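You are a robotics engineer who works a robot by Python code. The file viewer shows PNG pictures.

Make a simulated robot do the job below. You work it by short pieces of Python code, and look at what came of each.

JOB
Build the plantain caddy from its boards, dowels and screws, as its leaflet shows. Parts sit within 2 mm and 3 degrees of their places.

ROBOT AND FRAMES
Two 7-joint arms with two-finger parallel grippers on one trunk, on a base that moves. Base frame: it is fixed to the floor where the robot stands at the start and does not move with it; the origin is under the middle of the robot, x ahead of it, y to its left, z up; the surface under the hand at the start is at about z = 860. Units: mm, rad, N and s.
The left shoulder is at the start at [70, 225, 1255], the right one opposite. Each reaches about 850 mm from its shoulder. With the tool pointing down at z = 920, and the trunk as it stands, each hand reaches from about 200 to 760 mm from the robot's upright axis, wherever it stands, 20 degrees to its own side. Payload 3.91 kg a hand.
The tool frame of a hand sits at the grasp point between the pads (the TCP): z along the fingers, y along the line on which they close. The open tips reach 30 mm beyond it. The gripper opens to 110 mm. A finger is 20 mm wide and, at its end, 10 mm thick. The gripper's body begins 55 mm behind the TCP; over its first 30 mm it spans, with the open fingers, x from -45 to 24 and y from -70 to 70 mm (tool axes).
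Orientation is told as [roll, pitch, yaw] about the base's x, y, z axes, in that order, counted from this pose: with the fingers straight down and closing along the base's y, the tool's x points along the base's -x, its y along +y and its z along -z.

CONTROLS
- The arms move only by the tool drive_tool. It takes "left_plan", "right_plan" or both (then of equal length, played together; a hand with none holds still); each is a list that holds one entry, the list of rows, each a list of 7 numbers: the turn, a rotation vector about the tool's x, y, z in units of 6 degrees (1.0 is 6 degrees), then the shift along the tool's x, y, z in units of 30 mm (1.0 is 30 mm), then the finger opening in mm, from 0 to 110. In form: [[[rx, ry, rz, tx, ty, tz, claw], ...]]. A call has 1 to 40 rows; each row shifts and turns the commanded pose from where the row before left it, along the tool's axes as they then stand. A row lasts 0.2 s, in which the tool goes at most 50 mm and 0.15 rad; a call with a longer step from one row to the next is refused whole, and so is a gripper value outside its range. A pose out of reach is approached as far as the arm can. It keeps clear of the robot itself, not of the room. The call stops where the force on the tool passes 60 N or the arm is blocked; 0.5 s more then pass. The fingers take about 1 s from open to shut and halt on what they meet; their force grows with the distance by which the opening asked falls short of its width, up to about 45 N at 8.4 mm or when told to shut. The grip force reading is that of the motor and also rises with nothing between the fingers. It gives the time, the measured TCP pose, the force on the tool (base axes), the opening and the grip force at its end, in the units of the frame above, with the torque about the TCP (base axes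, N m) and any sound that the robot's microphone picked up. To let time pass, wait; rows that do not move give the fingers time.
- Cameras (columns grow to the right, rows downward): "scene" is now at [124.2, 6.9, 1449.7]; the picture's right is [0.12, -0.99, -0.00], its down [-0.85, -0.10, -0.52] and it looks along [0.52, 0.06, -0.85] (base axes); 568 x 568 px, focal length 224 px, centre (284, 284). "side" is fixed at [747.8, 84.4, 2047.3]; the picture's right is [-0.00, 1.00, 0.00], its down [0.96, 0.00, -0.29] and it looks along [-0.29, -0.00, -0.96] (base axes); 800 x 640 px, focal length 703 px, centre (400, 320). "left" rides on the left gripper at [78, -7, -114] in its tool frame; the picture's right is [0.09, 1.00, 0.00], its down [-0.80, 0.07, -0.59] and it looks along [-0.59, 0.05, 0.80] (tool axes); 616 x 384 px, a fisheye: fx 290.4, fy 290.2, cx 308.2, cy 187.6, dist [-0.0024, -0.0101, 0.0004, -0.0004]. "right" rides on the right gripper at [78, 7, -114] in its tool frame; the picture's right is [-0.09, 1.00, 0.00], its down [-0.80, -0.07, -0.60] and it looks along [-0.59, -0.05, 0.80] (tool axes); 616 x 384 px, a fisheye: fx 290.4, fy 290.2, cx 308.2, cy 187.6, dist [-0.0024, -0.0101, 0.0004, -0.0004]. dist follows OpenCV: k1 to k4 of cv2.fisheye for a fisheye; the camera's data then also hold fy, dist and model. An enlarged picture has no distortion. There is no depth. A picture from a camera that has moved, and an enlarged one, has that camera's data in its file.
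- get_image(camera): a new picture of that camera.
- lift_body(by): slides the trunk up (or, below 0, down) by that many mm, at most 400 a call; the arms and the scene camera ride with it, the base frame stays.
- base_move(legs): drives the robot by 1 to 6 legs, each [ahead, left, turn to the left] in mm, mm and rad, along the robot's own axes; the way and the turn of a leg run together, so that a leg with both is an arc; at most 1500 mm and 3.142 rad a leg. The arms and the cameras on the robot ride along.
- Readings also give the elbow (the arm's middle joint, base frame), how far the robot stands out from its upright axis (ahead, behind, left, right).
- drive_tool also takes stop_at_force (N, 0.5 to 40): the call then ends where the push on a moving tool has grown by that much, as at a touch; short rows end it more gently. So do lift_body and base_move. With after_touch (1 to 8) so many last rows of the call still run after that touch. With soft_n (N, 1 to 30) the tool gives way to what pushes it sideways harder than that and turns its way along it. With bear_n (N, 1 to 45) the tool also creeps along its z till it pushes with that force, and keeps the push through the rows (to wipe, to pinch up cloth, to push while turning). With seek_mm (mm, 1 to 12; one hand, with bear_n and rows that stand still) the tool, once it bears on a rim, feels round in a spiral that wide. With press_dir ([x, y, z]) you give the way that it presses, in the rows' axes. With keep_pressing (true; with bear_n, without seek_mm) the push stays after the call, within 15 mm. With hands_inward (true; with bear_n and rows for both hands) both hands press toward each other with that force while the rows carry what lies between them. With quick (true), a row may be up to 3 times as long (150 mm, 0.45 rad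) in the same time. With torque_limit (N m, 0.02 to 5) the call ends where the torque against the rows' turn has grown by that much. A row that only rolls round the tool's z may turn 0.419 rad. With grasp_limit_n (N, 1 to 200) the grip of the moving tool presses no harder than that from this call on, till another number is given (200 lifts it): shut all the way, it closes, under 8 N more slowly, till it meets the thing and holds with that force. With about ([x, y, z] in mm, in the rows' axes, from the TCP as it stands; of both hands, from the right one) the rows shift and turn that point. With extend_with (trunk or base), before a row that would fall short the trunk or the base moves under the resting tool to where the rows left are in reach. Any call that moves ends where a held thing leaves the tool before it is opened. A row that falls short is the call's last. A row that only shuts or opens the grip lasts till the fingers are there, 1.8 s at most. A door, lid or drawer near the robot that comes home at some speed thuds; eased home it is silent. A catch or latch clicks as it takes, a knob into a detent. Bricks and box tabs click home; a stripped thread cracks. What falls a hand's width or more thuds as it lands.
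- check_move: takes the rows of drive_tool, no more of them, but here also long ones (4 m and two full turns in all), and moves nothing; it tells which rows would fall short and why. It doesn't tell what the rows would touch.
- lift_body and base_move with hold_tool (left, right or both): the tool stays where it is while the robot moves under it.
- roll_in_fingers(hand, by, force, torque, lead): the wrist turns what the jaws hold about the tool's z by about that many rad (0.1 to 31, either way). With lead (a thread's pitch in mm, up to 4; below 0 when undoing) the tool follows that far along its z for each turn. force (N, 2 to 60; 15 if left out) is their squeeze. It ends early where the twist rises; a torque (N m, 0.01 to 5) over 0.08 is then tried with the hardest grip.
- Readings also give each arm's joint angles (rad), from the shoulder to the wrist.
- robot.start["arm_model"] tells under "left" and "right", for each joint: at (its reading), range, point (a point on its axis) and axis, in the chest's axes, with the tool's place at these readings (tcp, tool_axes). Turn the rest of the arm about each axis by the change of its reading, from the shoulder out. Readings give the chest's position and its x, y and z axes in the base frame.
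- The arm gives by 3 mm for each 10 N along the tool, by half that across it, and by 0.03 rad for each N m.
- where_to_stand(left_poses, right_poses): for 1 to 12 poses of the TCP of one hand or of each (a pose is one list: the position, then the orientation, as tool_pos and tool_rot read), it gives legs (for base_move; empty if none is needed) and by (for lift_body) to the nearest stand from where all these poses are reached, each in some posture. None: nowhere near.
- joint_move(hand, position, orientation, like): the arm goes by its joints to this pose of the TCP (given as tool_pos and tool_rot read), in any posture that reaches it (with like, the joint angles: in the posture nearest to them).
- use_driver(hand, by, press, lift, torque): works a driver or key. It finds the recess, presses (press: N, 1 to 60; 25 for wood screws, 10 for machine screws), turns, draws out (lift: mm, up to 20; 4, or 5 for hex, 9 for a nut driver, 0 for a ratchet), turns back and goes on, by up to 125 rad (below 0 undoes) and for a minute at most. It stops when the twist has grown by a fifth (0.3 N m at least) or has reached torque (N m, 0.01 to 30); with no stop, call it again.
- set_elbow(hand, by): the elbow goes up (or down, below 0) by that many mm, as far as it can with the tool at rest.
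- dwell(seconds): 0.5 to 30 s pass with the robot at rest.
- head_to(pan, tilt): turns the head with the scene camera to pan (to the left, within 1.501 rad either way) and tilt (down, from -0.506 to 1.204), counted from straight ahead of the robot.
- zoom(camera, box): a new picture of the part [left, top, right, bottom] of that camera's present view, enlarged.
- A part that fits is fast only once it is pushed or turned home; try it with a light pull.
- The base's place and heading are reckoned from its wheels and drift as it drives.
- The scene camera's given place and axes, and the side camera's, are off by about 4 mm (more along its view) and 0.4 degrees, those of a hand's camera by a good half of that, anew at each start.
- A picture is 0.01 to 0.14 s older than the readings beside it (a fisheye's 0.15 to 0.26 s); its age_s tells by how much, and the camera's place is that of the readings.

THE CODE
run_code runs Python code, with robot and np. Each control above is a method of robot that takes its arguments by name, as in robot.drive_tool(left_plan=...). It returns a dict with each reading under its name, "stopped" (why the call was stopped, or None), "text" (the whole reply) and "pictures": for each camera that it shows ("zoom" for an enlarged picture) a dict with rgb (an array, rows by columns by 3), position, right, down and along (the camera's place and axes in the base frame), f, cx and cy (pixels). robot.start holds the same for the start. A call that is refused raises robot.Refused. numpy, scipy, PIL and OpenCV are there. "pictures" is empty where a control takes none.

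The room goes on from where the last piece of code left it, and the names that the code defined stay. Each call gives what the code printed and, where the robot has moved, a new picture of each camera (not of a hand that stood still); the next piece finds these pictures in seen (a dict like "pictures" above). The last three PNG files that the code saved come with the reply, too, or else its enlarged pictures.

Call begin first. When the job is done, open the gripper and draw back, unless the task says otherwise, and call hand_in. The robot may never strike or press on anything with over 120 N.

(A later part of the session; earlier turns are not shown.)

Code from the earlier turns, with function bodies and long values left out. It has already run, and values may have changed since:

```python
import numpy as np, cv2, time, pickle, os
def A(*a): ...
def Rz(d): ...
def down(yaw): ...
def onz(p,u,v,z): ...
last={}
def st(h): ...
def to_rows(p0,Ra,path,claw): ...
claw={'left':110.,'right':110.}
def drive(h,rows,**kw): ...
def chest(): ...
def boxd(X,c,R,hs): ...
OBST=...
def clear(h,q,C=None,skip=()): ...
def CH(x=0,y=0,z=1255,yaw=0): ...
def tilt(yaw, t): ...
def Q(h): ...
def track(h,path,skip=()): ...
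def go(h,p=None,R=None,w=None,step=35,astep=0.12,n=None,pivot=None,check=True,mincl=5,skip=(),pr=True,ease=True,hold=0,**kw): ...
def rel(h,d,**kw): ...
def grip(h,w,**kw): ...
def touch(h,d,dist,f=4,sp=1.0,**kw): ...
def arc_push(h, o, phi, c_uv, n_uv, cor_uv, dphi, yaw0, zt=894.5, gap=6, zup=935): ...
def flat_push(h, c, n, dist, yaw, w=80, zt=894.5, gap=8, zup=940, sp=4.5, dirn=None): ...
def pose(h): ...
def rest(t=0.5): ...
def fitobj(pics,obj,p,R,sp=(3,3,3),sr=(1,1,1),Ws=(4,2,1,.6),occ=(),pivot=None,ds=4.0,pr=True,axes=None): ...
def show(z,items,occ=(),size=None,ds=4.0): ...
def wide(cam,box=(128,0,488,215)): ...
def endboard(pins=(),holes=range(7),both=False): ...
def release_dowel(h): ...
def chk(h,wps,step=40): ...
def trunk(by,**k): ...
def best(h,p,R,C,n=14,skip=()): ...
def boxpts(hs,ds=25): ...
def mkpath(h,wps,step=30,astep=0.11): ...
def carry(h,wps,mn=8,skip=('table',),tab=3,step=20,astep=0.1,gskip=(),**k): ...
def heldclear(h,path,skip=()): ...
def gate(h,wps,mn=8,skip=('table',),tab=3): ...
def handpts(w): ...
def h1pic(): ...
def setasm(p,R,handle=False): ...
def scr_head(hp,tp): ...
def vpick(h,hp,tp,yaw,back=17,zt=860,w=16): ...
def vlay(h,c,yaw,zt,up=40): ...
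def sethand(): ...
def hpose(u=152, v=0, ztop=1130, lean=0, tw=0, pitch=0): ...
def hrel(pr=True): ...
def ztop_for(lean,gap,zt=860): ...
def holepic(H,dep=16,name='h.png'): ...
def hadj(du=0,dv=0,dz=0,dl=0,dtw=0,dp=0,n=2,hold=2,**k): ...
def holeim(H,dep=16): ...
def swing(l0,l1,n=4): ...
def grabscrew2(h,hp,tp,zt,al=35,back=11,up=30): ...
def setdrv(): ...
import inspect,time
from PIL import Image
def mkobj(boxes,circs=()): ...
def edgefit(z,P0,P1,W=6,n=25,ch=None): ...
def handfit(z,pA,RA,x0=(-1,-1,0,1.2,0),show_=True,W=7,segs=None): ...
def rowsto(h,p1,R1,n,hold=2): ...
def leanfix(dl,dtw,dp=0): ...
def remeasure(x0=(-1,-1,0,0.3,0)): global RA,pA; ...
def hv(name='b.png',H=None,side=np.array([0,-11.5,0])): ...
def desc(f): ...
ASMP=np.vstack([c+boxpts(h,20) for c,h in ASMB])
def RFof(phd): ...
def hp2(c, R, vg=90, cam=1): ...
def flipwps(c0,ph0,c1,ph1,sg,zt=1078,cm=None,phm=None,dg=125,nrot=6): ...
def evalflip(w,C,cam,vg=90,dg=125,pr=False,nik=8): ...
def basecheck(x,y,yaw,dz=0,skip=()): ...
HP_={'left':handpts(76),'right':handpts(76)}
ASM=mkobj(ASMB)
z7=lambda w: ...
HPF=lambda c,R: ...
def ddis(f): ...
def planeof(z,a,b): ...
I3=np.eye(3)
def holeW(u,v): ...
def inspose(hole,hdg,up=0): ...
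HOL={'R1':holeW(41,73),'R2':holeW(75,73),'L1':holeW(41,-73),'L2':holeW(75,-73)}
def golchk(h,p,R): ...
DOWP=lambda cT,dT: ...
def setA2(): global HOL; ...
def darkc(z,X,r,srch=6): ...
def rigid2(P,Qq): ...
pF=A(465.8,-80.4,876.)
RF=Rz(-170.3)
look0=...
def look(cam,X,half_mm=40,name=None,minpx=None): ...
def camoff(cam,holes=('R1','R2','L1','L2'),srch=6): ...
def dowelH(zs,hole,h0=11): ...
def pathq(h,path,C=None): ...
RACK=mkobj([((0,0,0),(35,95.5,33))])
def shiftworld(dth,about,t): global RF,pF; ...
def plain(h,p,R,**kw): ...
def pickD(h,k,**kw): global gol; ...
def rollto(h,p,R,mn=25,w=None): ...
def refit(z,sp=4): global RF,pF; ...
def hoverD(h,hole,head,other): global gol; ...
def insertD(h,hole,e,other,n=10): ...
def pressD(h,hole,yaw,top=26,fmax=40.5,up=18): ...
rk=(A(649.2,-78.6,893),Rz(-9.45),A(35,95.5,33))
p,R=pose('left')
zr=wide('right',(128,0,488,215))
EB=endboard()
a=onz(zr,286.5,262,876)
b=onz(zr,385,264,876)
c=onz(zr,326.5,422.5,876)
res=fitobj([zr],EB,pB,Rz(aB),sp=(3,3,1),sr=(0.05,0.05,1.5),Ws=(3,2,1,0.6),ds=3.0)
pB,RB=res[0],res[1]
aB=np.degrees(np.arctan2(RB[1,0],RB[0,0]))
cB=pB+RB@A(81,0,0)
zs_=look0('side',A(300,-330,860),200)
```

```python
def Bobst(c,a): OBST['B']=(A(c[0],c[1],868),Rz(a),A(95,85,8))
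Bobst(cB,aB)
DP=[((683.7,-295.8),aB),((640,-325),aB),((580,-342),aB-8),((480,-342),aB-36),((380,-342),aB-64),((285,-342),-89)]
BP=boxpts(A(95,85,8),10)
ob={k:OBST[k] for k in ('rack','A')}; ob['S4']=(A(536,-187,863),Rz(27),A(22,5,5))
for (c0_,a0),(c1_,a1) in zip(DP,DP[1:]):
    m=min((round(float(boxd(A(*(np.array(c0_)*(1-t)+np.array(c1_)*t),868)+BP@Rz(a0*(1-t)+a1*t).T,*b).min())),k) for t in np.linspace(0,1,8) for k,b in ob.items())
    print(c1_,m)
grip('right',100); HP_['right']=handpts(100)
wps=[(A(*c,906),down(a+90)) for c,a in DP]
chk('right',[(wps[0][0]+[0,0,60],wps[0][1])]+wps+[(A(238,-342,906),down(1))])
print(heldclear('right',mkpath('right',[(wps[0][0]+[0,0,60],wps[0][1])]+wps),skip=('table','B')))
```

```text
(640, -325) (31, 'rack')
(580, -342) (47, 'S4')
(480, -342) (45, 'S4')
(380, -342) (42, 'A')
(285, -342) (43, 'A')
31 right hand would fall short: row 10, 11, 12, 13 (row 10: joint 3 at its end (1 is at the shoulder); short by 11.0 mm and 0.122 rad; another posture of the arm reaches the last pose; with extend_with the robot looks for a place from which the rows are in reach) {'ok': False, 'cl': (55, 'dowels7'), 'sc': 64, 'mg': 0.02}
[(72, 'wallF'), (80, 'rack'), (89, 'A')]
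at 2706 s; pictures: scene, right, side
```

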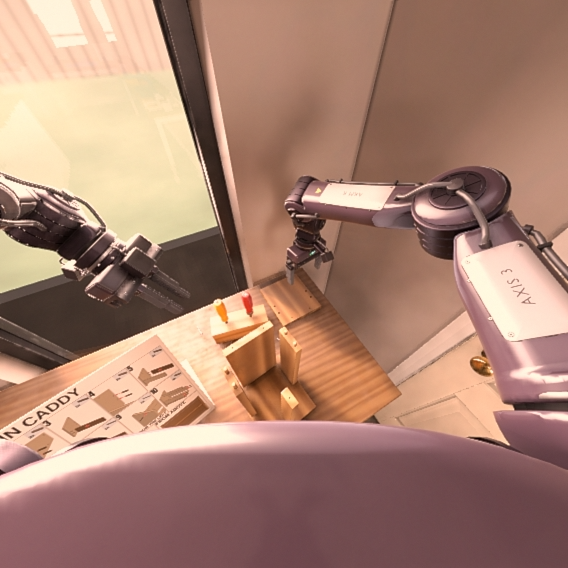

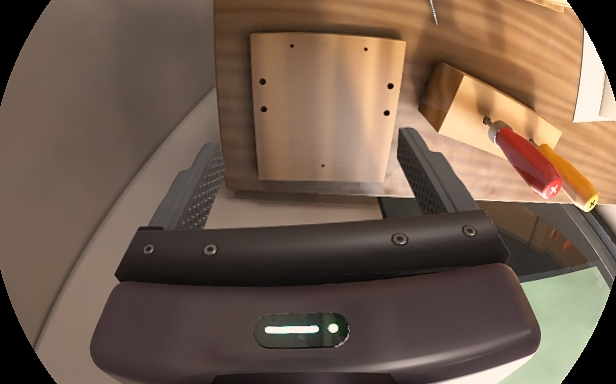

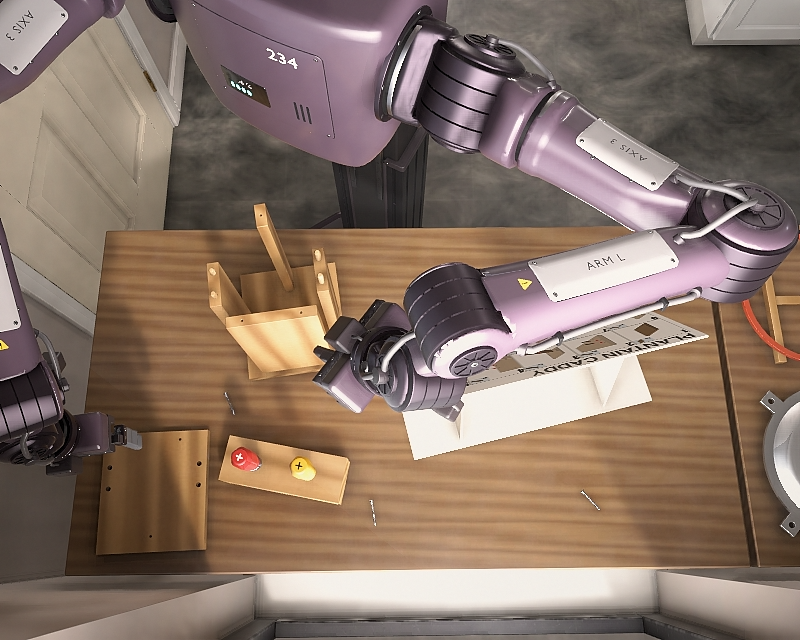

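```python
c_,Rc_=chest(); Y=(pF+ASMP@RF.T-(c_-[0,0,45]))@Rc_
print('trunk-asm',boxd(Y,A(55,0,-45),I3,A(135,150,130)).min(), basecheck(127,2.3,np.degrees(-0.453),-45))
trunk(-45)
chk('right',[(wps[0][0]+[0,0,60],wps[0][1])]+wps+[(A(238,-342,906),down(1))])
```

```text
trunk-asm 37.539456260203174 {'left': ((183, 'leaf18'), (139, 'leaf18')), 'right': ((128, 'wallF19'), (113, 'drivers15'))}
chest [131.3, -0.7, 1362.2] None
31 right hand would fall short: row 12, 13 (row 12: joint 3 at its end (1 is at the shoulder); short by 30.0 mm and 0.0 rad; another posture of the arm reaches the last pose; with extend_with the robot looks for a place from which the rows are in reach) {'ok': False, 'cl': (30, 'dowels6'), 'sc': 61, 'mg': 0.02}
at 2707 s; pictures: scene, right, left, side
```

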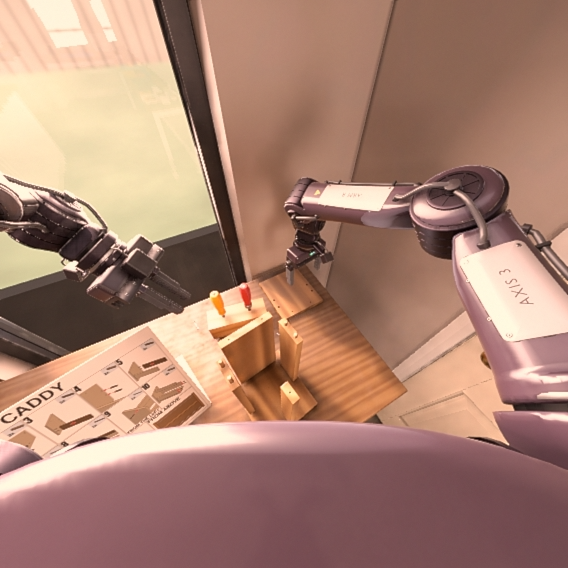

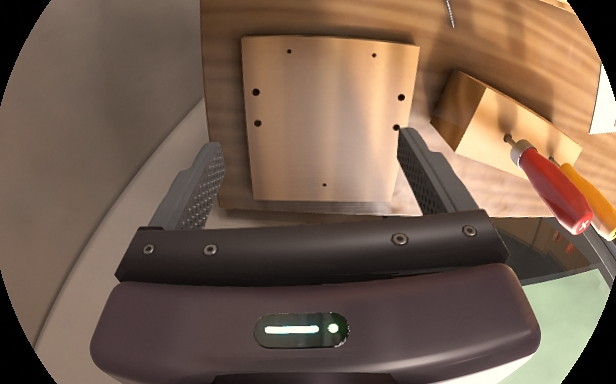

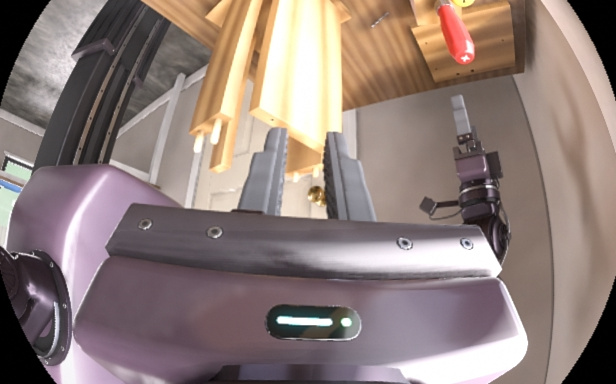

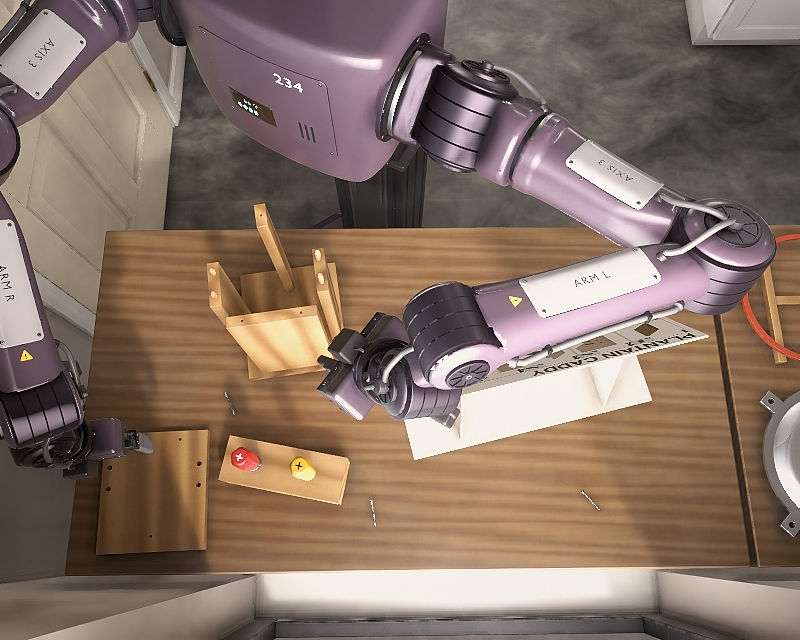

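```python
def dragto(h,wps,bear=14,step=12,astep=0.05,hold=1):
    p0,Ra=pose(h); wps=[(A(p[0],p[1],p0[2]),R) for p,R in wps]
    path=mkpath(h,wps,step=step,astep=astep); tr=track(h,path,skip=('B',)); assert tr['cl'][0]>20,tr
    rows=to_rows(p0,Ra,path,claw[h])
    for r_ in rows: r_[5]=0.0
    rows=[[0,0,0,0,0,0,claw[h]]]*4+rows+[[0,0,0,0,0,0,claw[h]]]*hold
    assert len(rows)<=40,len(rows)
    c=robot.check_move(**{h+'_plan':[rows]})['text']; assert 'fall short' not in c,c
    drive(h,rows,bear_n=bear); st(h)
s0=A(630,-305,906)
chk('right',[(s0+[0,0,30],down(aB)),(s0-[0,0,5],down(aB))])
go('right',s0+[0,0,30],down(aB)); go('right',s0+[0,0,5],down(aB),step=10,skip=('B',))
touch('right',[0,0,-1],10,f=3,sp=0.8); st('right'); print(clear('right',Q('right'),skip=('B',)))
dragto('right',[(s0+[-45,-28,0],down(aB)),(s0+[-125,-44,0],down(aB))],bear=13)
```

```text
4 every row is in reach {'ok': True, 'cl': (72, 'rack15'), 'sc': 104, 'mg': 0.28}
right p [ 630.3 -307.3  935.1] z [0.009, 0.004, -1.0] y [-0.066, 0.998, 0.003] F [0.8, 0.1, -0.1] M [-0.01, 0.0, 0.02] w 100.2 g 0.0 | q [1.5, -0.01, -2.2, 0.85, -1.02, 0.33, 2.03] el [364.0, -347.0, 1329.0] 
right p [ 630.9 -304.4  910.4] z [-0.006, 0.001, -1.0] y [-0.068, 0.998, 0.001] F [-0.2, -0.3, 0.9] M [0.01, 0.02, 0.0] w 100.2 g 0.0 | q [1.43, -0.06, -2.18, 0.73, -1.04, 0.33, 1.97] el [370.0, -333.0, 1305.0] 
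  >> stopped in row 11 (right hand): the force on the tool changed by as much as was asked; the commanded pose now lies on the row's line, as far along as the tool got
right p [ 631.3 -304.1  906.7] z [-0.006, 0.001, -1.0] y [-0.068, 0.998, 0.001] F [0.4, 0.6, -0.2] M [0.01, 0.01, 0.03] w 100.2 g 0.0 | q [1.41, -0.07, -2.18, 0.71, -1.03, 0.33, 1.96] el [367.0, -331.0, 1300.0] | STOP stopped in row 11 (right hand): the force on the tool changed by as much as was asked; the commanded pose now lies on the row's line, as far along as the tool got
(74, 'rack15')
right p [ 507.2 -346.4  904.3] z [0.011, -0.0, -1.0] y [-0.067, 0.998, -0.001] F [3.0, -0.2, 12.8] M [0.0, 0.01, 0.0] w 100.2 g 0.1 | q [1.49, 0.45, -2.1, 1.44, -0.99, -0.01, 2.06] el [289.0, -456.0, 1325.0]
at 2716 s; pictures: scene, right, side
```

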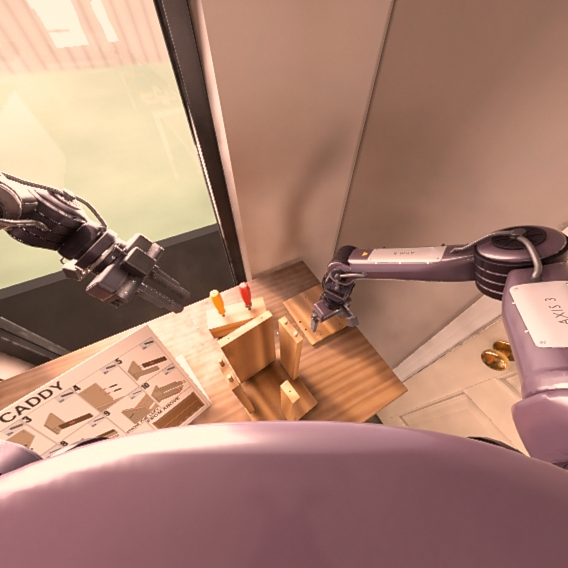

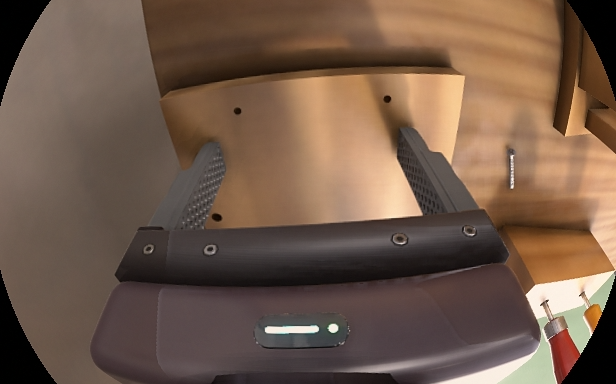

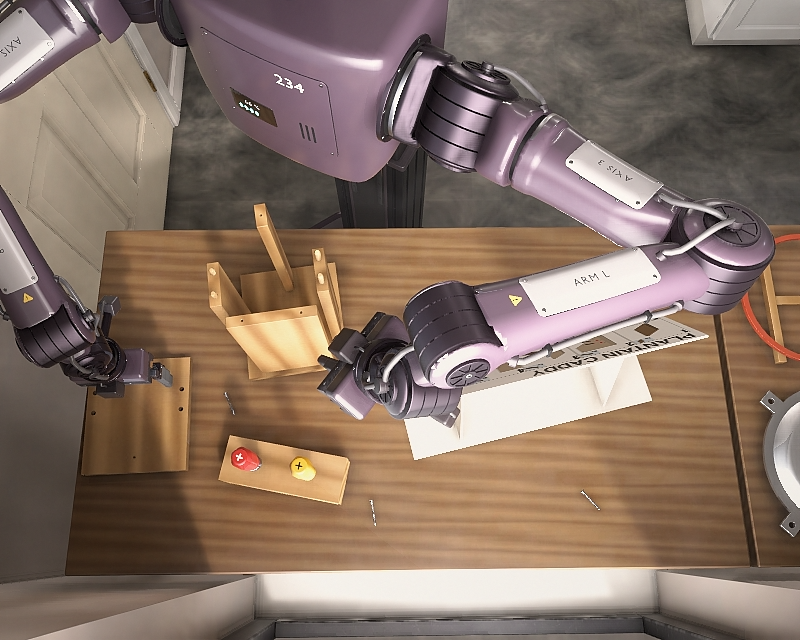

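```python
rel('right',[0,0,12],step=4,check=False,pr=False)
cB=cB+(A(507.2,-346.4,0)-A(631.3,-304.1,0)); Bobst(cB,aB)
go('right',A(cB[0]-10,cB[1],1010),down(aB+45),skip=('B',))
rest(0.7)
def fitB(cam='right',sp=5,box=(128,0,488,215)):
    global pB,RB,aB,cB
    z=wide(cam,box); p0=A(cB[0],cB[1],876)-Rz(aB)@A(81,0,0)
    res=fitobj([z],EB,p0,Rz(aB),sp=(sp,sp,0.5),sr=(0.02,0.02,3),Ws=(8,5,3,2,1,0.6),ds=3.0); pB,RB=res[0],res[1]
    aB=np.degrees(np.arctan2(RB[1,0],RB[0,0])); cB=pB+RB@A(81,0,0); Bobst(cB,aB); print('B',cB,aB)
    Image.fromarray(show(z,[(EB,pB,RB)])).save('a.png'); return z
fitB()
DP=[((cB[0],cB[1]),aB),((480,-342),aB-30),((380,-342),aB-64),((290,-342),-89)]
wps=[(A(*c,906),down(a+90)) for c,a in DP]
chk('right',[(wps[0][0]+[0,0,40],wps[0][1])]+wps+[(A(238,-342,906),down(1))])
```

```text
right p [ 550.  -338.7 1009.8] z [-0.005, -0.003, -1.0] y [-0.751, 0.661, 0.002] F [0.3, 0.5, 0.2] M [-0.01, 0.02, 0.0] w 100.2 g 0.1 | q [1.77, 0.35, -2.15, 1.46, -1.08, 0.24, 1.37] el [305.0, -435.0, 1400.0] 
fit n [337] in 0.69 d [-2.2  -2.1   0.02] rot [0.   0.01 0.04] sd [0.02 0.03 0.06] [0.02 0.02 0.02]
B [ 557.43 -340.09  876.  ] 3.8701019409435555
22 every row is in reach {'ok': True, 'cl': (59, 'wallR5'), 'sc': 98, 'mg': 0.18}
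at 2721 s; pictures: scene, right, side, a.png
```

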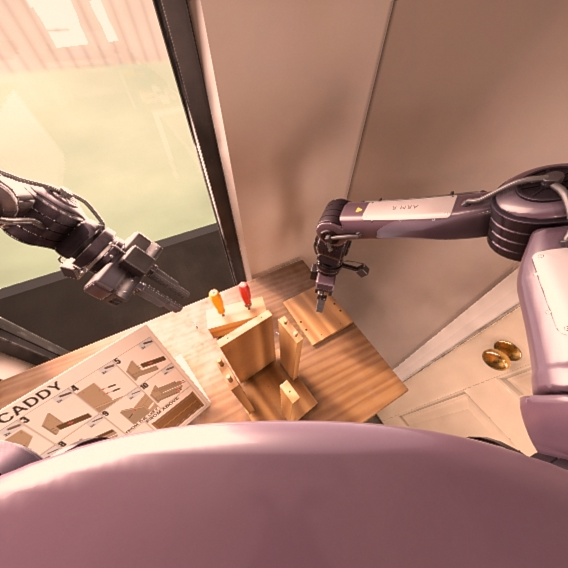

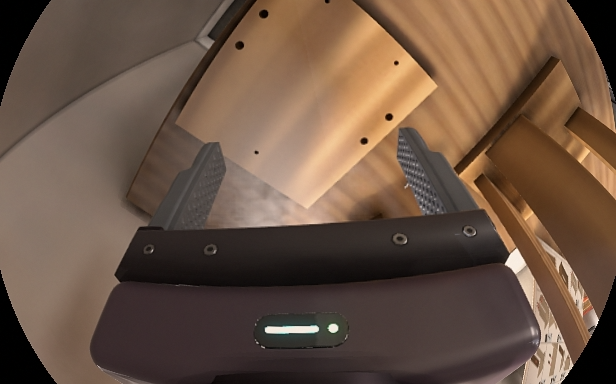

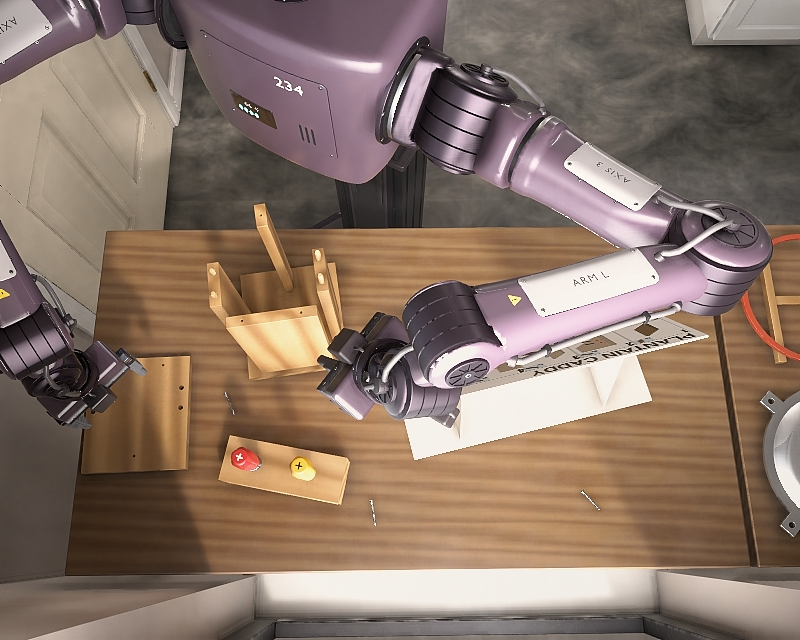

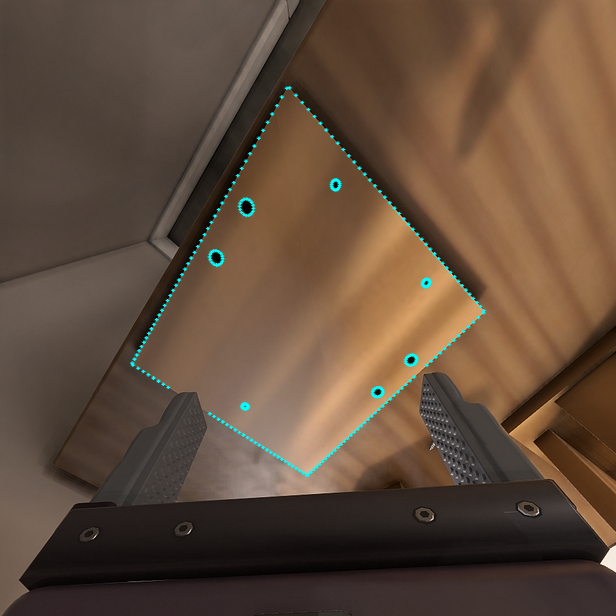

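```python
go('right',wps[0][0]+[0,0,35],wps[0][1],skip=('B',),pr=False); go('right',wps[0][0]+[0,0,5],wps[0][1],step=10,skip=('B',),pr=False)
touch('right',[0,0,-1],10,f=3,sp=0.8)
dragto('right',wps[1:2],bear=15,step=8); print(clear('right',Q('right'),skip=('B','table')))
dragto('right',wps[2:3],bear=15,step=8); print(clear('right',Q('right'),skip=('B','table')))
```

```text
>> stopped in row 8 (right hand): the force on the tool changed by as much as was asked; the commanded pose now lies on the row's line, as far along as the tool got
right p [ 482.8 -341.3  906.6] z [0.001, -0.0, -1.0] y [-0.896, 0.445, -0.001] F [4.6, -0.6, 12.9] M [0.17, 0.51, 0.01] w 99.7 g 0.0 | q [1.46, 0.5, -2.08, 1.52, -1.0, -0.07, 1.03] el [273.0, -468.0, 1326.0] 
(121, 'rail115')
right p [ 382.4 -342.7  905.9] z [0.009, 0.004, -1.0] y [-0.498, 0.867, -0.001] F [7.9, -1.2, 14.0] M [0.26, 0.09, -0.12] w 99.7 g 0.1 | q [1.37, 0.81, -2.01, 1.87, -1.03, -0.3, 1.6] el [190.0, -511.0, 1311.0] 
(81, 'wallR5')
at 2734 s; pictures: scene, right, side
```

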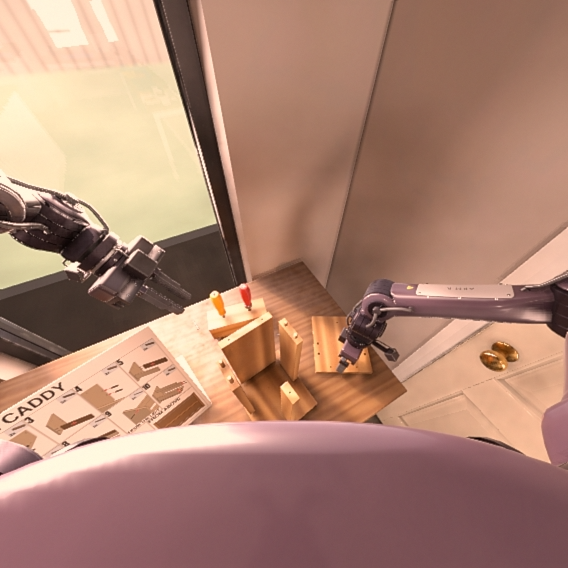

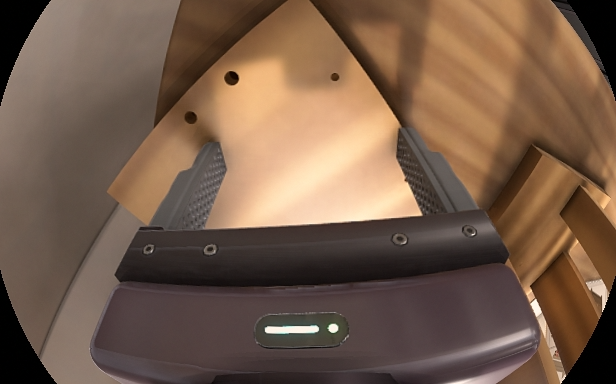

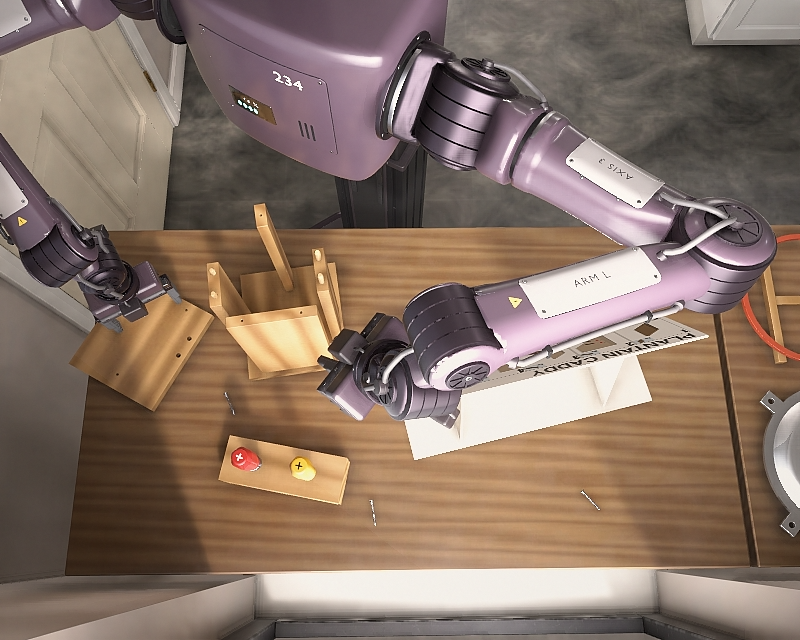

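```python
rel('right',[0,0,14],step=4,check=False,pr=False)
zs_=look0('side',A(420,-350,876),170)
go('right',A(405,-340,1010),down(20),skip=('B',)); rest(0.7)
zr=wide('right',(128,0,488,215)); Image.fromarray(zr['rgb']).save('b.png')
cB=A(432,-341,876); aB=-33.
fitB(sp=10)
```

```text
right p [ 406.3 -341.7 1009.8] z [0.0, 0.002, -1.0] y [-0.341, 0.94, 0.002] F [-0.2, -0.4, 0.1] M [0.0, -0.02, 0.03] w 100.2 g 0.1 | q [1.55, 0.83, -1.86, 1.99, -1.29, -0.14, 1.91] el [190.0, -518.0, 1354.0] 
fit n [316] in 0.65 d [ -7.34 -15.37   0.61] rot [ 0.01 -0.    5.99] sd [0.03 0.03 0.06] [0.02 0.02 0.02]
B [ 428.89 -349.03  876.6 ] -27.006407065453093
at 2738 s; pictures: scene, right, side, b.png, a.png
```

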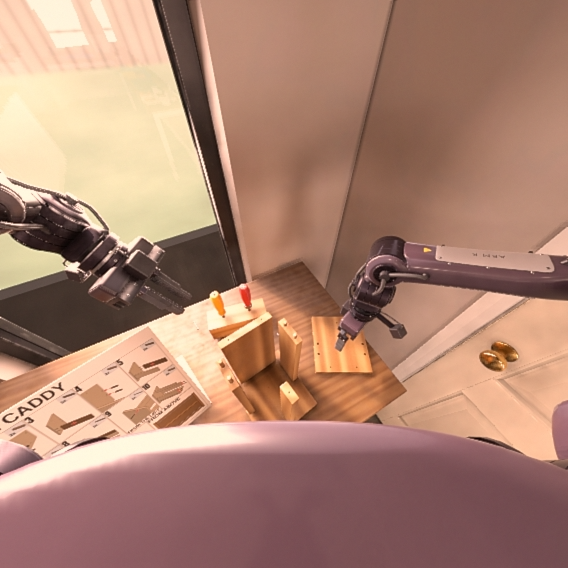

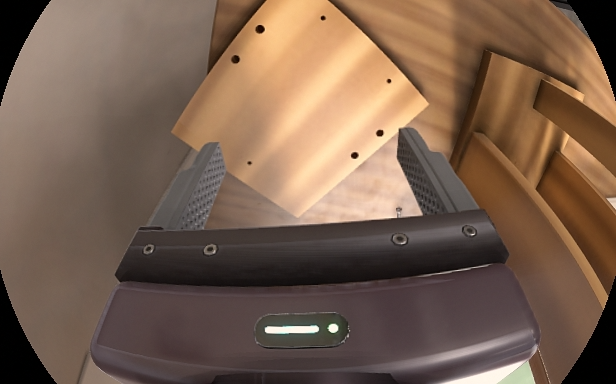

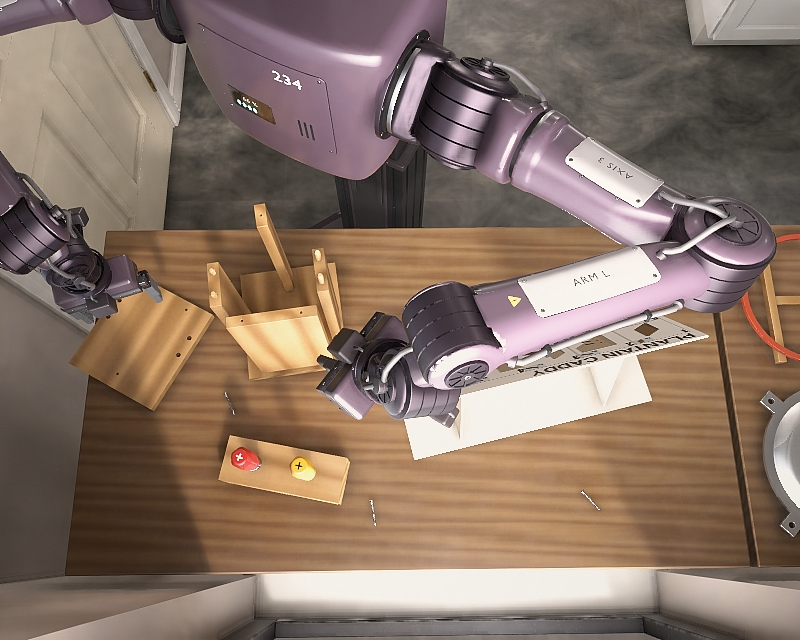

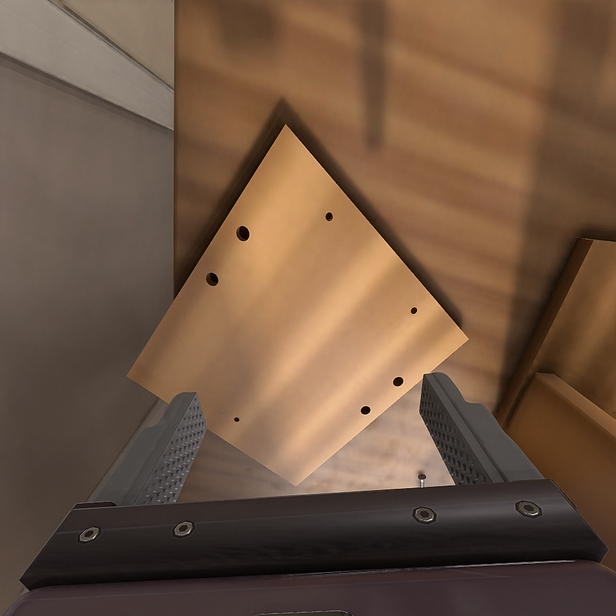

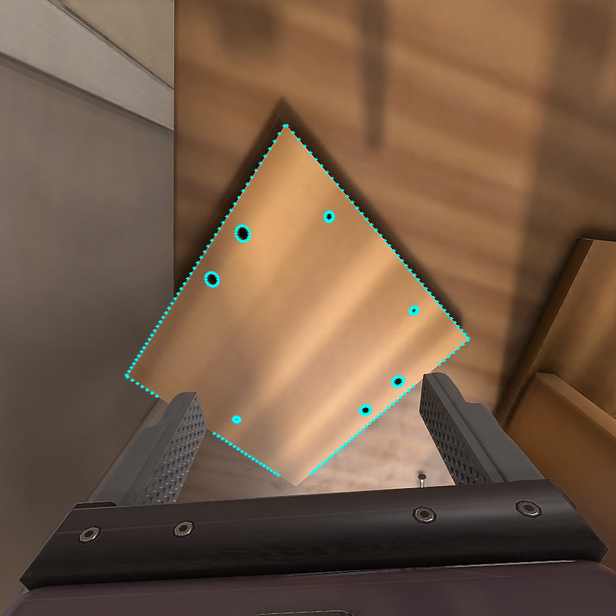

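```python
ddis(arc_push); ddis(flat_push)
```

```text
## arc_push (h, o, phi, c_uv, n_uv, cor_uv, dphi, yaw0, zt=894.5, gap=6, zup=935)
  5 place A c_uv C0 o, phi zt C4 0 [] =>c; Rz phi C1 A build_lis:0 n_uv list_exte:1 0 list_appe:1 C6 C0 @ =>n; place A cor_uv C0 o, phi zt C4 0 [] =>cor;
  6 c, n gap * + =>s;
  7 go h A s 0 [] s 1 [] zup C3 down yaw0 C1 0 False ('w', 'pr') C5 go h, s down yaw0 C1 15 8 ('step', 'stop_at_force') C5
  8 last 'stopped' [] to_bool pop_jump_:to L1 return_co:None
  9 int abs dphi C1 2 / C1 1 + =>N;
  10 c down yaw0 C1 build_tup:2 build_lis:1 range 1 N 1 + C2 get_iter k swap:2 build_lis:0 swap:2 get_iter for_iter:to L3 =>k; cor Rz dphi k * N / C1 c, cor - @ + down yaw0, dphi k * N / + C1 build_tup:2 list_appe:2 jump_back:to L2 end_for swap:2 =>k; + =>path;
  11 pose h C1 unpack_se:2 =>p0; =>Ra; drive h to_rows p0 Ra path 0 C4 12 ('stop_at_force',) C3 st h C1
  12 rel h Rz dphi C1 n @ 5 * False ('pr',) C3 rel h build_lis:0 (0, 0, 45) list_exte:1 False ('pr',) C3 return_co:None
  None swap:2
  10 swap:2 =>k; reraise:0
## flat_push (h, c, n, dist, yaw, w=80, zt=894.5, gap=8, zup=940, sp=4.5, dirn=None)
  5 unit np .r_ n None 2 binary_sl 0 build_tup:2 [] C1 =>n; np .r_ np .array c C1 None 2 binary_sl zt build_tup:2 [] n 10 * + =>c, c; n, gap * + =>s, dirn; pop_jump_:to L1 n unary_neg jump_forw:to L2 unit np .r_ dirn None 2 binary_sl 0 build_tup:2 [] C1 =>d;
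  6 go h A s 0 [] s 1 [] zup C3 down yaw C1 w False ('w', 'pr') C5 go h, s down yaw C1 15 8 False ('step', 'stop_at_force', 'pr') C6
  7 last 'stopped' [] to_bool pop_jump_:to L3 st h C1 return_co:None
  8 go h, c down yaw C1 2 False False ('n', 'check', 'pr') C6
  9 go h, c d, dist * + down yaw C1 sp 12 False ('step', 'stop_at_force', 'ease') C6
  10 rel h, n 5 * False ('pr',) C3 rel h build_lis:0 (0, 0, 45) list_exte:1 False ('pr',) C3 return_co:None
at 2738 s; pictures: none, as the robot has not moved
```

```python
def pushB(c_uv,n_uv,dphi,rho=95,yawoff=90,dry=False,zt=894.5,gap=7):
    h='right'; Rb=Rz(aB); c0_=A(cB[0],cB[1],zt)
    n=Rb@A(*n_uv,0); c=c0_+Rb@A(*c_uv,0)+n*10.3
    lev=A(*c_uv,0)-A(*n_uv,0)*(A(*c_uv,0)@A(*n_uv,0)); cor=c0_-Rb@lev*rho**2/(lev@lev)
    yaw=aB+yawoff; s=c+n*gap; N=int(abs(dphi)/1.5)+1
    path=[(c,down(yaw))]+[(cor+Rz(dphi*k/N)@(c-cor),down(yaw+dphi*k/N)) for k in range(1,N+1)]
    cE=cor+Rz(dphi)@(c0_-cor); print('predict',cE,aB+dphi)
    wps=[(A(s[0],s[1],945),down(yaw)),(s,down(yaw))]
    full=mkpath(h,wps)+path; print(track(h,full,skip=('B','table')),heldclear(h,full,skip=('B','table')))
    if dry: return
    grip(h,0); HP_[h]=handpts(0)
    go(h,*wps[0],pr=False,skip=('B',)); go(h,*wps[1],step=12,stop_at_force=5,pr=False,skip=('B',)); assert not last['stopped']
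    p0,Ra=pose(h); drive(h,to_rows(p0,Ra,path,0),stop_at_force=12); st(h); print(clear(h,Q(h),skip=('B','table')))
    rel(h,Rz(dphi)@n*5,pr=False,check=False); rel(h,[0,0,50],pr=False,check=False)
    return cE,aB+dphi
def lookB(c,a,yaw=20):
    global cB,aB
    cB=A(c[0],c[1],876); aB=a
    go('right',A(cB[0]+5,cB[1]+5,1010),down(yaw),w=100,skip=('B',),pr=False); HP_['right']=handpts(100); rest(0.7)
    return fitB(sp=12)
pushB((95,-68),(1,0),-27,dry=True)
cE,aE=pushB((95,-68),(1,0),-27)
z=lookB(cE,aE)
```

```text
predict [ 381.78 -308.78  894.5 ] -54.00640706545309
{'ok': True, 'cl': (72, 'wallR5'), 'sc': 172, 'mg': 0.21} [(88, 'wallR'), (110, 'knob'), (112, 'rail1')]
predict [ 381.78 -308.78  894.5 ] -54.00640706545309
{'ok': True, 'cl': (72, 'wallR5'), 'sc': 172, 'mg': 0.21} [(88, 'wallR'), (110, 'knob'), (112, 'rail1')]
right p [ 388.  -432.6  894.8] z [-0.003, 0.002, -1.0] y [-0.595, 0.804, 0.003] F [-0.7, -1.0, -0.7] M [-0.01, 0.02, 0.02] w 0.1 g 30.9 | q [1.39, 0.91, -2.02, 1.68, -0.99, -0.17, 1.22] el [166.0, -522.0, 1322.0] 
(70, 'wallR5')
fit n [327] in 0.68 d [3.7  1.94 0.45] rot [ 0.   -0.   -0.71] sd [0.03 0.03 0.06] [0.02 0.02 0.02]
B [ 384.66 -307.43  876.45] -54.71293560818308
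at 2754 s; pictures: scene, right, side, a.png
```

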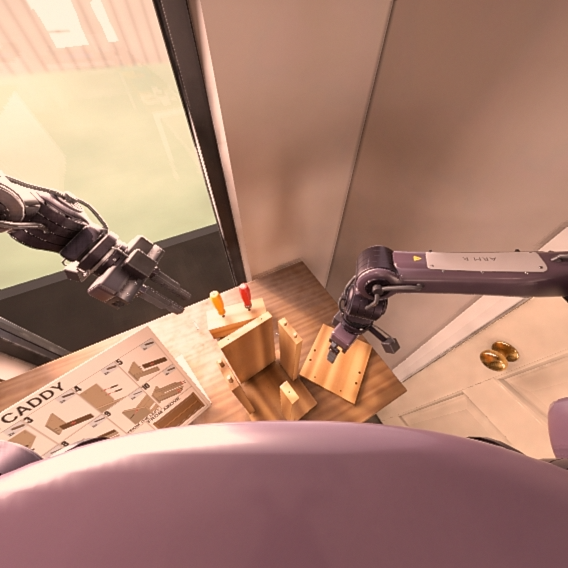

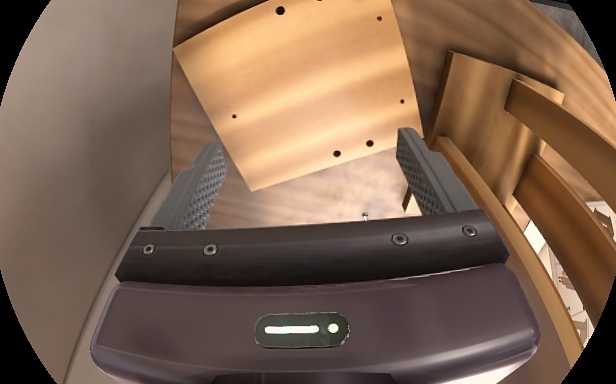

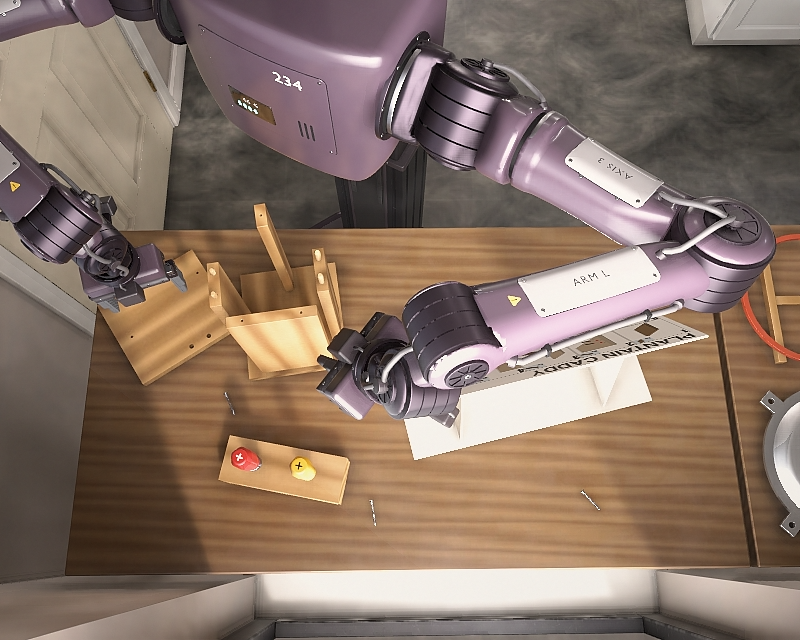

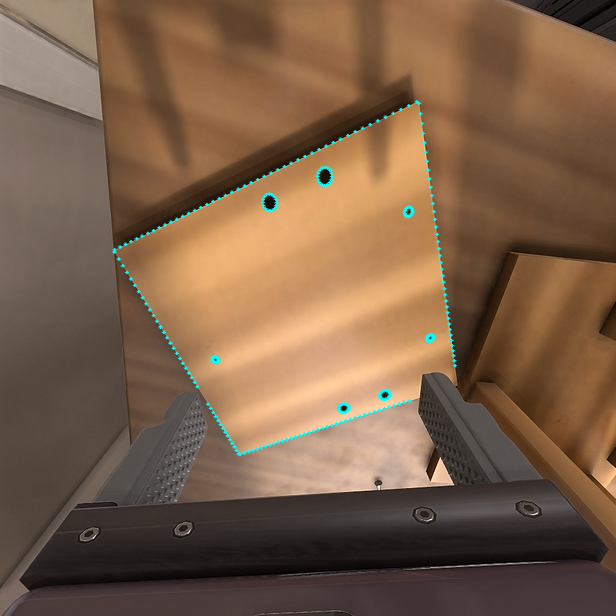

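```python
cor=A(cB[0],cB[1],868)-Rz(aB)@A(95**2/78,0,0)
print([round(float(boxd(cor+(A(cB[0],cB[1],868)+BP@Rz(aB).T-cor)@Rz(d).T,*OBST['A']).min()),1) for d in np.linspace(0,-35,8)])
cE,aE=pushB((78,85),(0,1),-89-aB)
z=lookB(cE,aE,yaw=10)
```

```text
[5.5, 13.1, 20.7, 28.3, 35.9, 42.9, 42.4, 41.9]
predict [ 319.84 -328.67  894.5 ] -89.0
{'ok': True, 'cl': (60, 'rail115'), 'sc': 144, 'mg': 0.21} [(59, 'rail1'), (65, 'dowels'), (94, 'A')]
right p [ 416.8 -404.6  893. ] z [-0.001, -0.004, -1.0] y [-0.013, 1.0, -0.004] F [0.4, -0.4, 1.0] M [0.02, -0.01, -0.02] w 0.0 g 34.9 | q [1.35, 0.8, -1.96, 1.64, -1.03, -0.2, 1.92] el [193.0, -509.0, 1306.0] 
(82, 'wallR5')
fit n [318] in 0.69 d [-4.04  2.79  0.21] rot [-0.    0.01  0.47] sd [0.03 0.03 0.05] [0.02 0.02 0.02]
B [ 316.47 -325.86  876.21] -88.52814358276828
at 2771 s; pictures: scene, right, side, a.png
```

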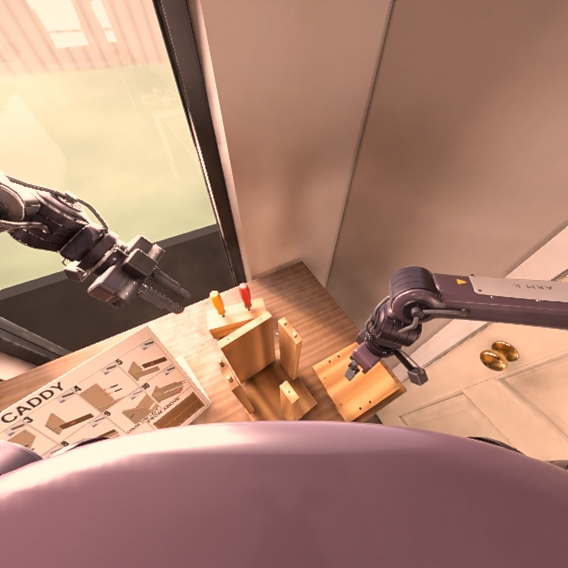

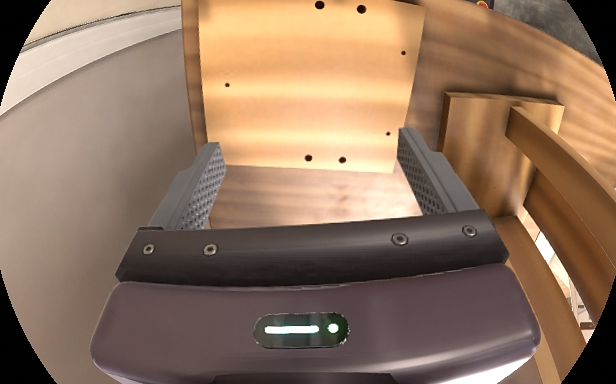

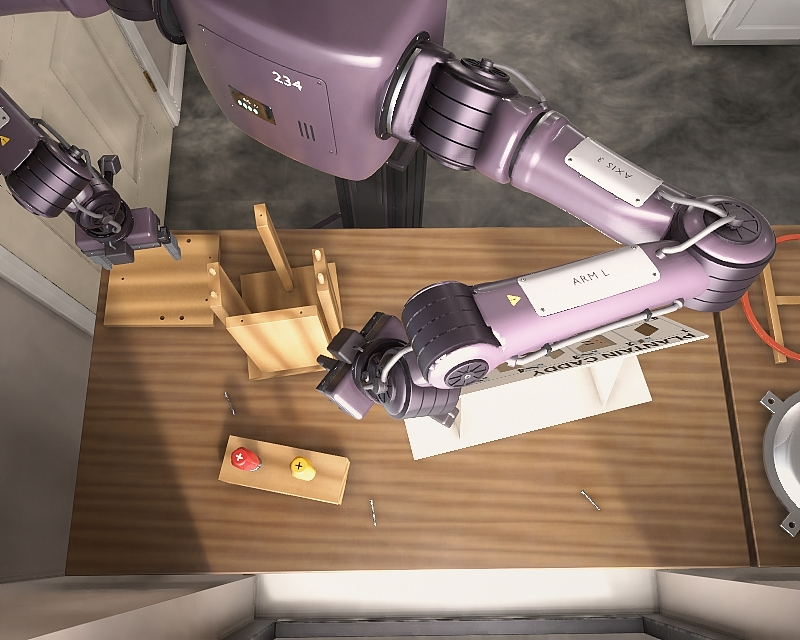

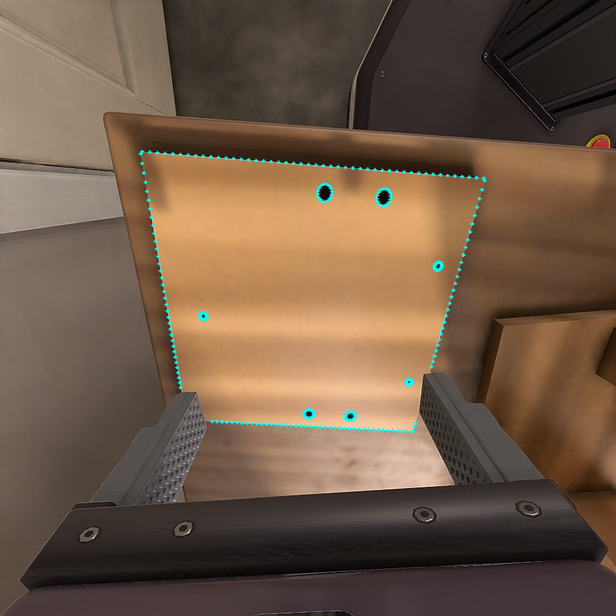

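```python
E=[onz(z,*q[0],860) for q in edgefit(z,onz(z,130,113,860),onz(z,560,146,860),W=6,n=8)]
E=np.array(E); print(np.round(E,1)); kE=np.polyfit(E[:,1],E[:,0],1); print(kE)
xe=np.polyval(kE,cB[1]); cBo=A(xe+25,cB[1],876)
def Bpick(c,a,ug=112,vg=60,cam=-1):
    Rb=Rz(a); p=A(c[0],c[1],868)+Rb@A(ug-81,-vg,0); zt=Rb[:,1]; x=cam*Rb[:,0]
    return p,np.column_stack([x,np.cross(zt,x),zt])
def Bplace(up=0,ug=112,vg=60,cam=-1):
    # B flipped: its u runs with the assembly's u; gripped side on the robot's right (assembly +v)
    p=pF+RF@A(ug,vg,278+up); zt=-RF[:,1]; x=cam*RF[:,0]
    return p,np.column_stack([x,np.cross(zt,x),zt])
print(Bpick(cBo,aB),Bplace())
t0=time.time()
for cam in (-1,1):
  for stand in [(-400,-100,1255,0),(-330,-50,1255,-20),(-250,0,1255,-40),(-150,50,1255,-60),(-80,80,1255,-80),(-300,-100,1350,-10),(-200,0,1350,-40),(-100,60,1350,-65)]:
    p,R=Bpick(cBo,aB,cam=cam); C=CH(*stand)
    print(cam,stand,best('right',p,R,C,n=10,skip=('B',)), '| back',(lambda b:b and b[0])(best('right',p-75*R[:,2],R,C,n=8,skip=('B',))))
print(time.time()-t0)
```

```text
[[ 217.3 -431.4  860. ]
 [ 215.9 -396.8  860. ]
 [ 214.8 -362.4  860. ]
 [ 213.8 -327.9  860. ]
 [ 212.7 -293.5  860. ]
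 [ 211.6 -259.   860. ]
 [ 210.5 -224.6  860. ]
 [ 209.3 -190.3  860. ]]
[ -0.03 203.18]
(array([ 179.54, -358.39,  868.  ]), array([[-0.03,  0.  ,  1.  ],
       [ 1.  , -0.  ,  0.03],
       [ 0.  ,  1.  ,  0.  ]])) (array([ 368.36, -155.51, 1154.  ]), array([[ 0.98,  0.  , -0.18],
       [ 0.18,  0.  ,  0.98],
       [ 0.  , -1.  , -0.  ]]))
-1 (-400, -100, 1255, 0) (0.84, [-0.1, 0.44, -0.39, 1.52, 0.41, 0.15, 2.03], (86, 'table16'), 152) | back 0.76
-1 (-330, -50, 1255, -20) (0.84, [0.06, 0.44, -0.64, 1.47, 0.28, 0.19, 2.03], (86, 'table16'), 136) | back 0.83
-1 (-250, 0, 1255, -40) (0.78, [0.17, 0.37, -0.75, 1.41, 0.01, 0.28, 1.97], (86, 'table16'), 120) | back 0.9
-1 (-150, 50, 1255, -60) (0.72, [0.29, 0.32, -0.81, 1.32, -0.3, 0.39, 1.9], (86, 'table16'), 107) | back 0.93
-1 (-80, 80, 1255, -80) (0.23, [0.92, 0.18, -1.95, 1.05, 0.55, 0.52, 2.77], (86, 'table16'), 90) | back 0.24
-1 (-300, -100, 1350, -10) (0.68, [-0.16, 0.27, -0.44, 1.3, 0.32, 0.47, 1.9], (86, 'table16'), 121) | back 0.66
-1 (-200, 0, 1350, -40) (0.74, [0.12, 0.34, -0.76, 1.15, 0.04, 0.56, 1.92], (86, 'table16'), 128) | back 0.87
-1 (-100, 60, 1350, -65) (0.61, [0.38, 0.21, -0.93, 0.88, -0.35, 0.71, 1.79], (86, 'table16'), 89) | back 0.81
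1 (-400, -100, 1255, 0) (0.83, [0.01, 0.6, -0.67, 1.49, 0.64, 0.06, -0.93], (86, 'table15'), 167) | back 0.73
1 (-330, -50, 1255, -20) (0.65, [-0.05, 0.25, -0.35, 1.48, -0.01, 0.22, -1.35], (86, 'table15'), 119) | back 0.74
1 (-250, 0, 1255, -40) (0.66, [0.09, 0.26, -0.53, 1.41, -0.2, 0.27, -1.35], (86, 'table15'), 113) | back 0.82
1 (-150, 50, 1255, -60) (0.67, [0.25, 0.27, -0.7, 1.3, -0.41, 0.37, -1.33], (86, 'table15'), 103) | back 0.85
1 (-80, 80, 1255, -80) (0.59, [0.9, 0.19, -1.91, 1.06, 0.5, 0.54, -0.41], (86, 'table15'), 90) | back 0.71
1 (-300, -100, 1350, -10) (0.56, [-0.21, 0.16, -0.24, 1.31, 0.08, 0.49, -1.43], (86, 'table15'), 102) | back 0.85
1 (-200, 0, 1350, -40) (0.66, [0.06, 0.25, -0.55, 1.14, -0.2, 0.55, -1.42], (86, 'table15'), 116) | back 0.79
1 (-100, 60, 1350, -65) (0.65, [0.62, 0.24, -1.71, 0.82, 0.6, 0.65, -0.51], (86, 'table15'), 86) | back 0.73
6.237854242324829
at 2771 s; pictures: none, as the robot has not moved
```

```python
nB=Rz(aB)@A(0,1,0); dist=float((cB-cBo)@nB); print(nB,dist,cBo)
ce=cB+85*nB
print(gate('right',[(A(ce[0]+18,ce[1],940),down(aB+90)),(A(ce[0]+18,ce[1],894.5),down(aB+90)),(A(ce[0]+10-dist,ce[1],894.5),down(aB+90))],skip=('table','B'),tab=2))
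ob_=OBST.pop('B')
flat_push('right',ce,nB,dist-3,aB+90,w=100)
z=lookB(cB-nB*(dist-3),aB,yaw=0) if False else None
cB=cB-nB*(dist-3)
go('right',A(290,-326,1020),down(0),pr=False); rest(0.7)
z=fitB(sp=5)
print('margin',cB[0]-np.polyval(kE,cB[1]))
```

```text
[1.   0.03 0.  ] 77.71408732284077 [ 238.73 -325.86  876.  ]
([(70, 'A'), (77, 'rail1'), (85, 'chest')], 864)
right p [ 334.4 -325.6  892. ] z [0.007, 0.001, -1.0] y [-0.025, 1.0, 0.001] F [1.4, 0.8, 0.5] M [-0.03, 0.01, -0.03] w 100.4 g 0.0 | q [1.31, 0.88, -2.04, 1.99, -0.99, -0.42, 2.11] el [167.0, -515.0, 1301.0] 
fit n [350] in 0.72 d [-3.2   1.94  0.61] rot [ 0.    0.01 -0.25] sd [0.03 0.03 0.05] [0.02 0.02 0.01]
B [ 238.23 -325.85  876.61] -88.77578318137387
margin 24.50407808410486
at 2783 s; pictures: scene, right, side, a.png
```

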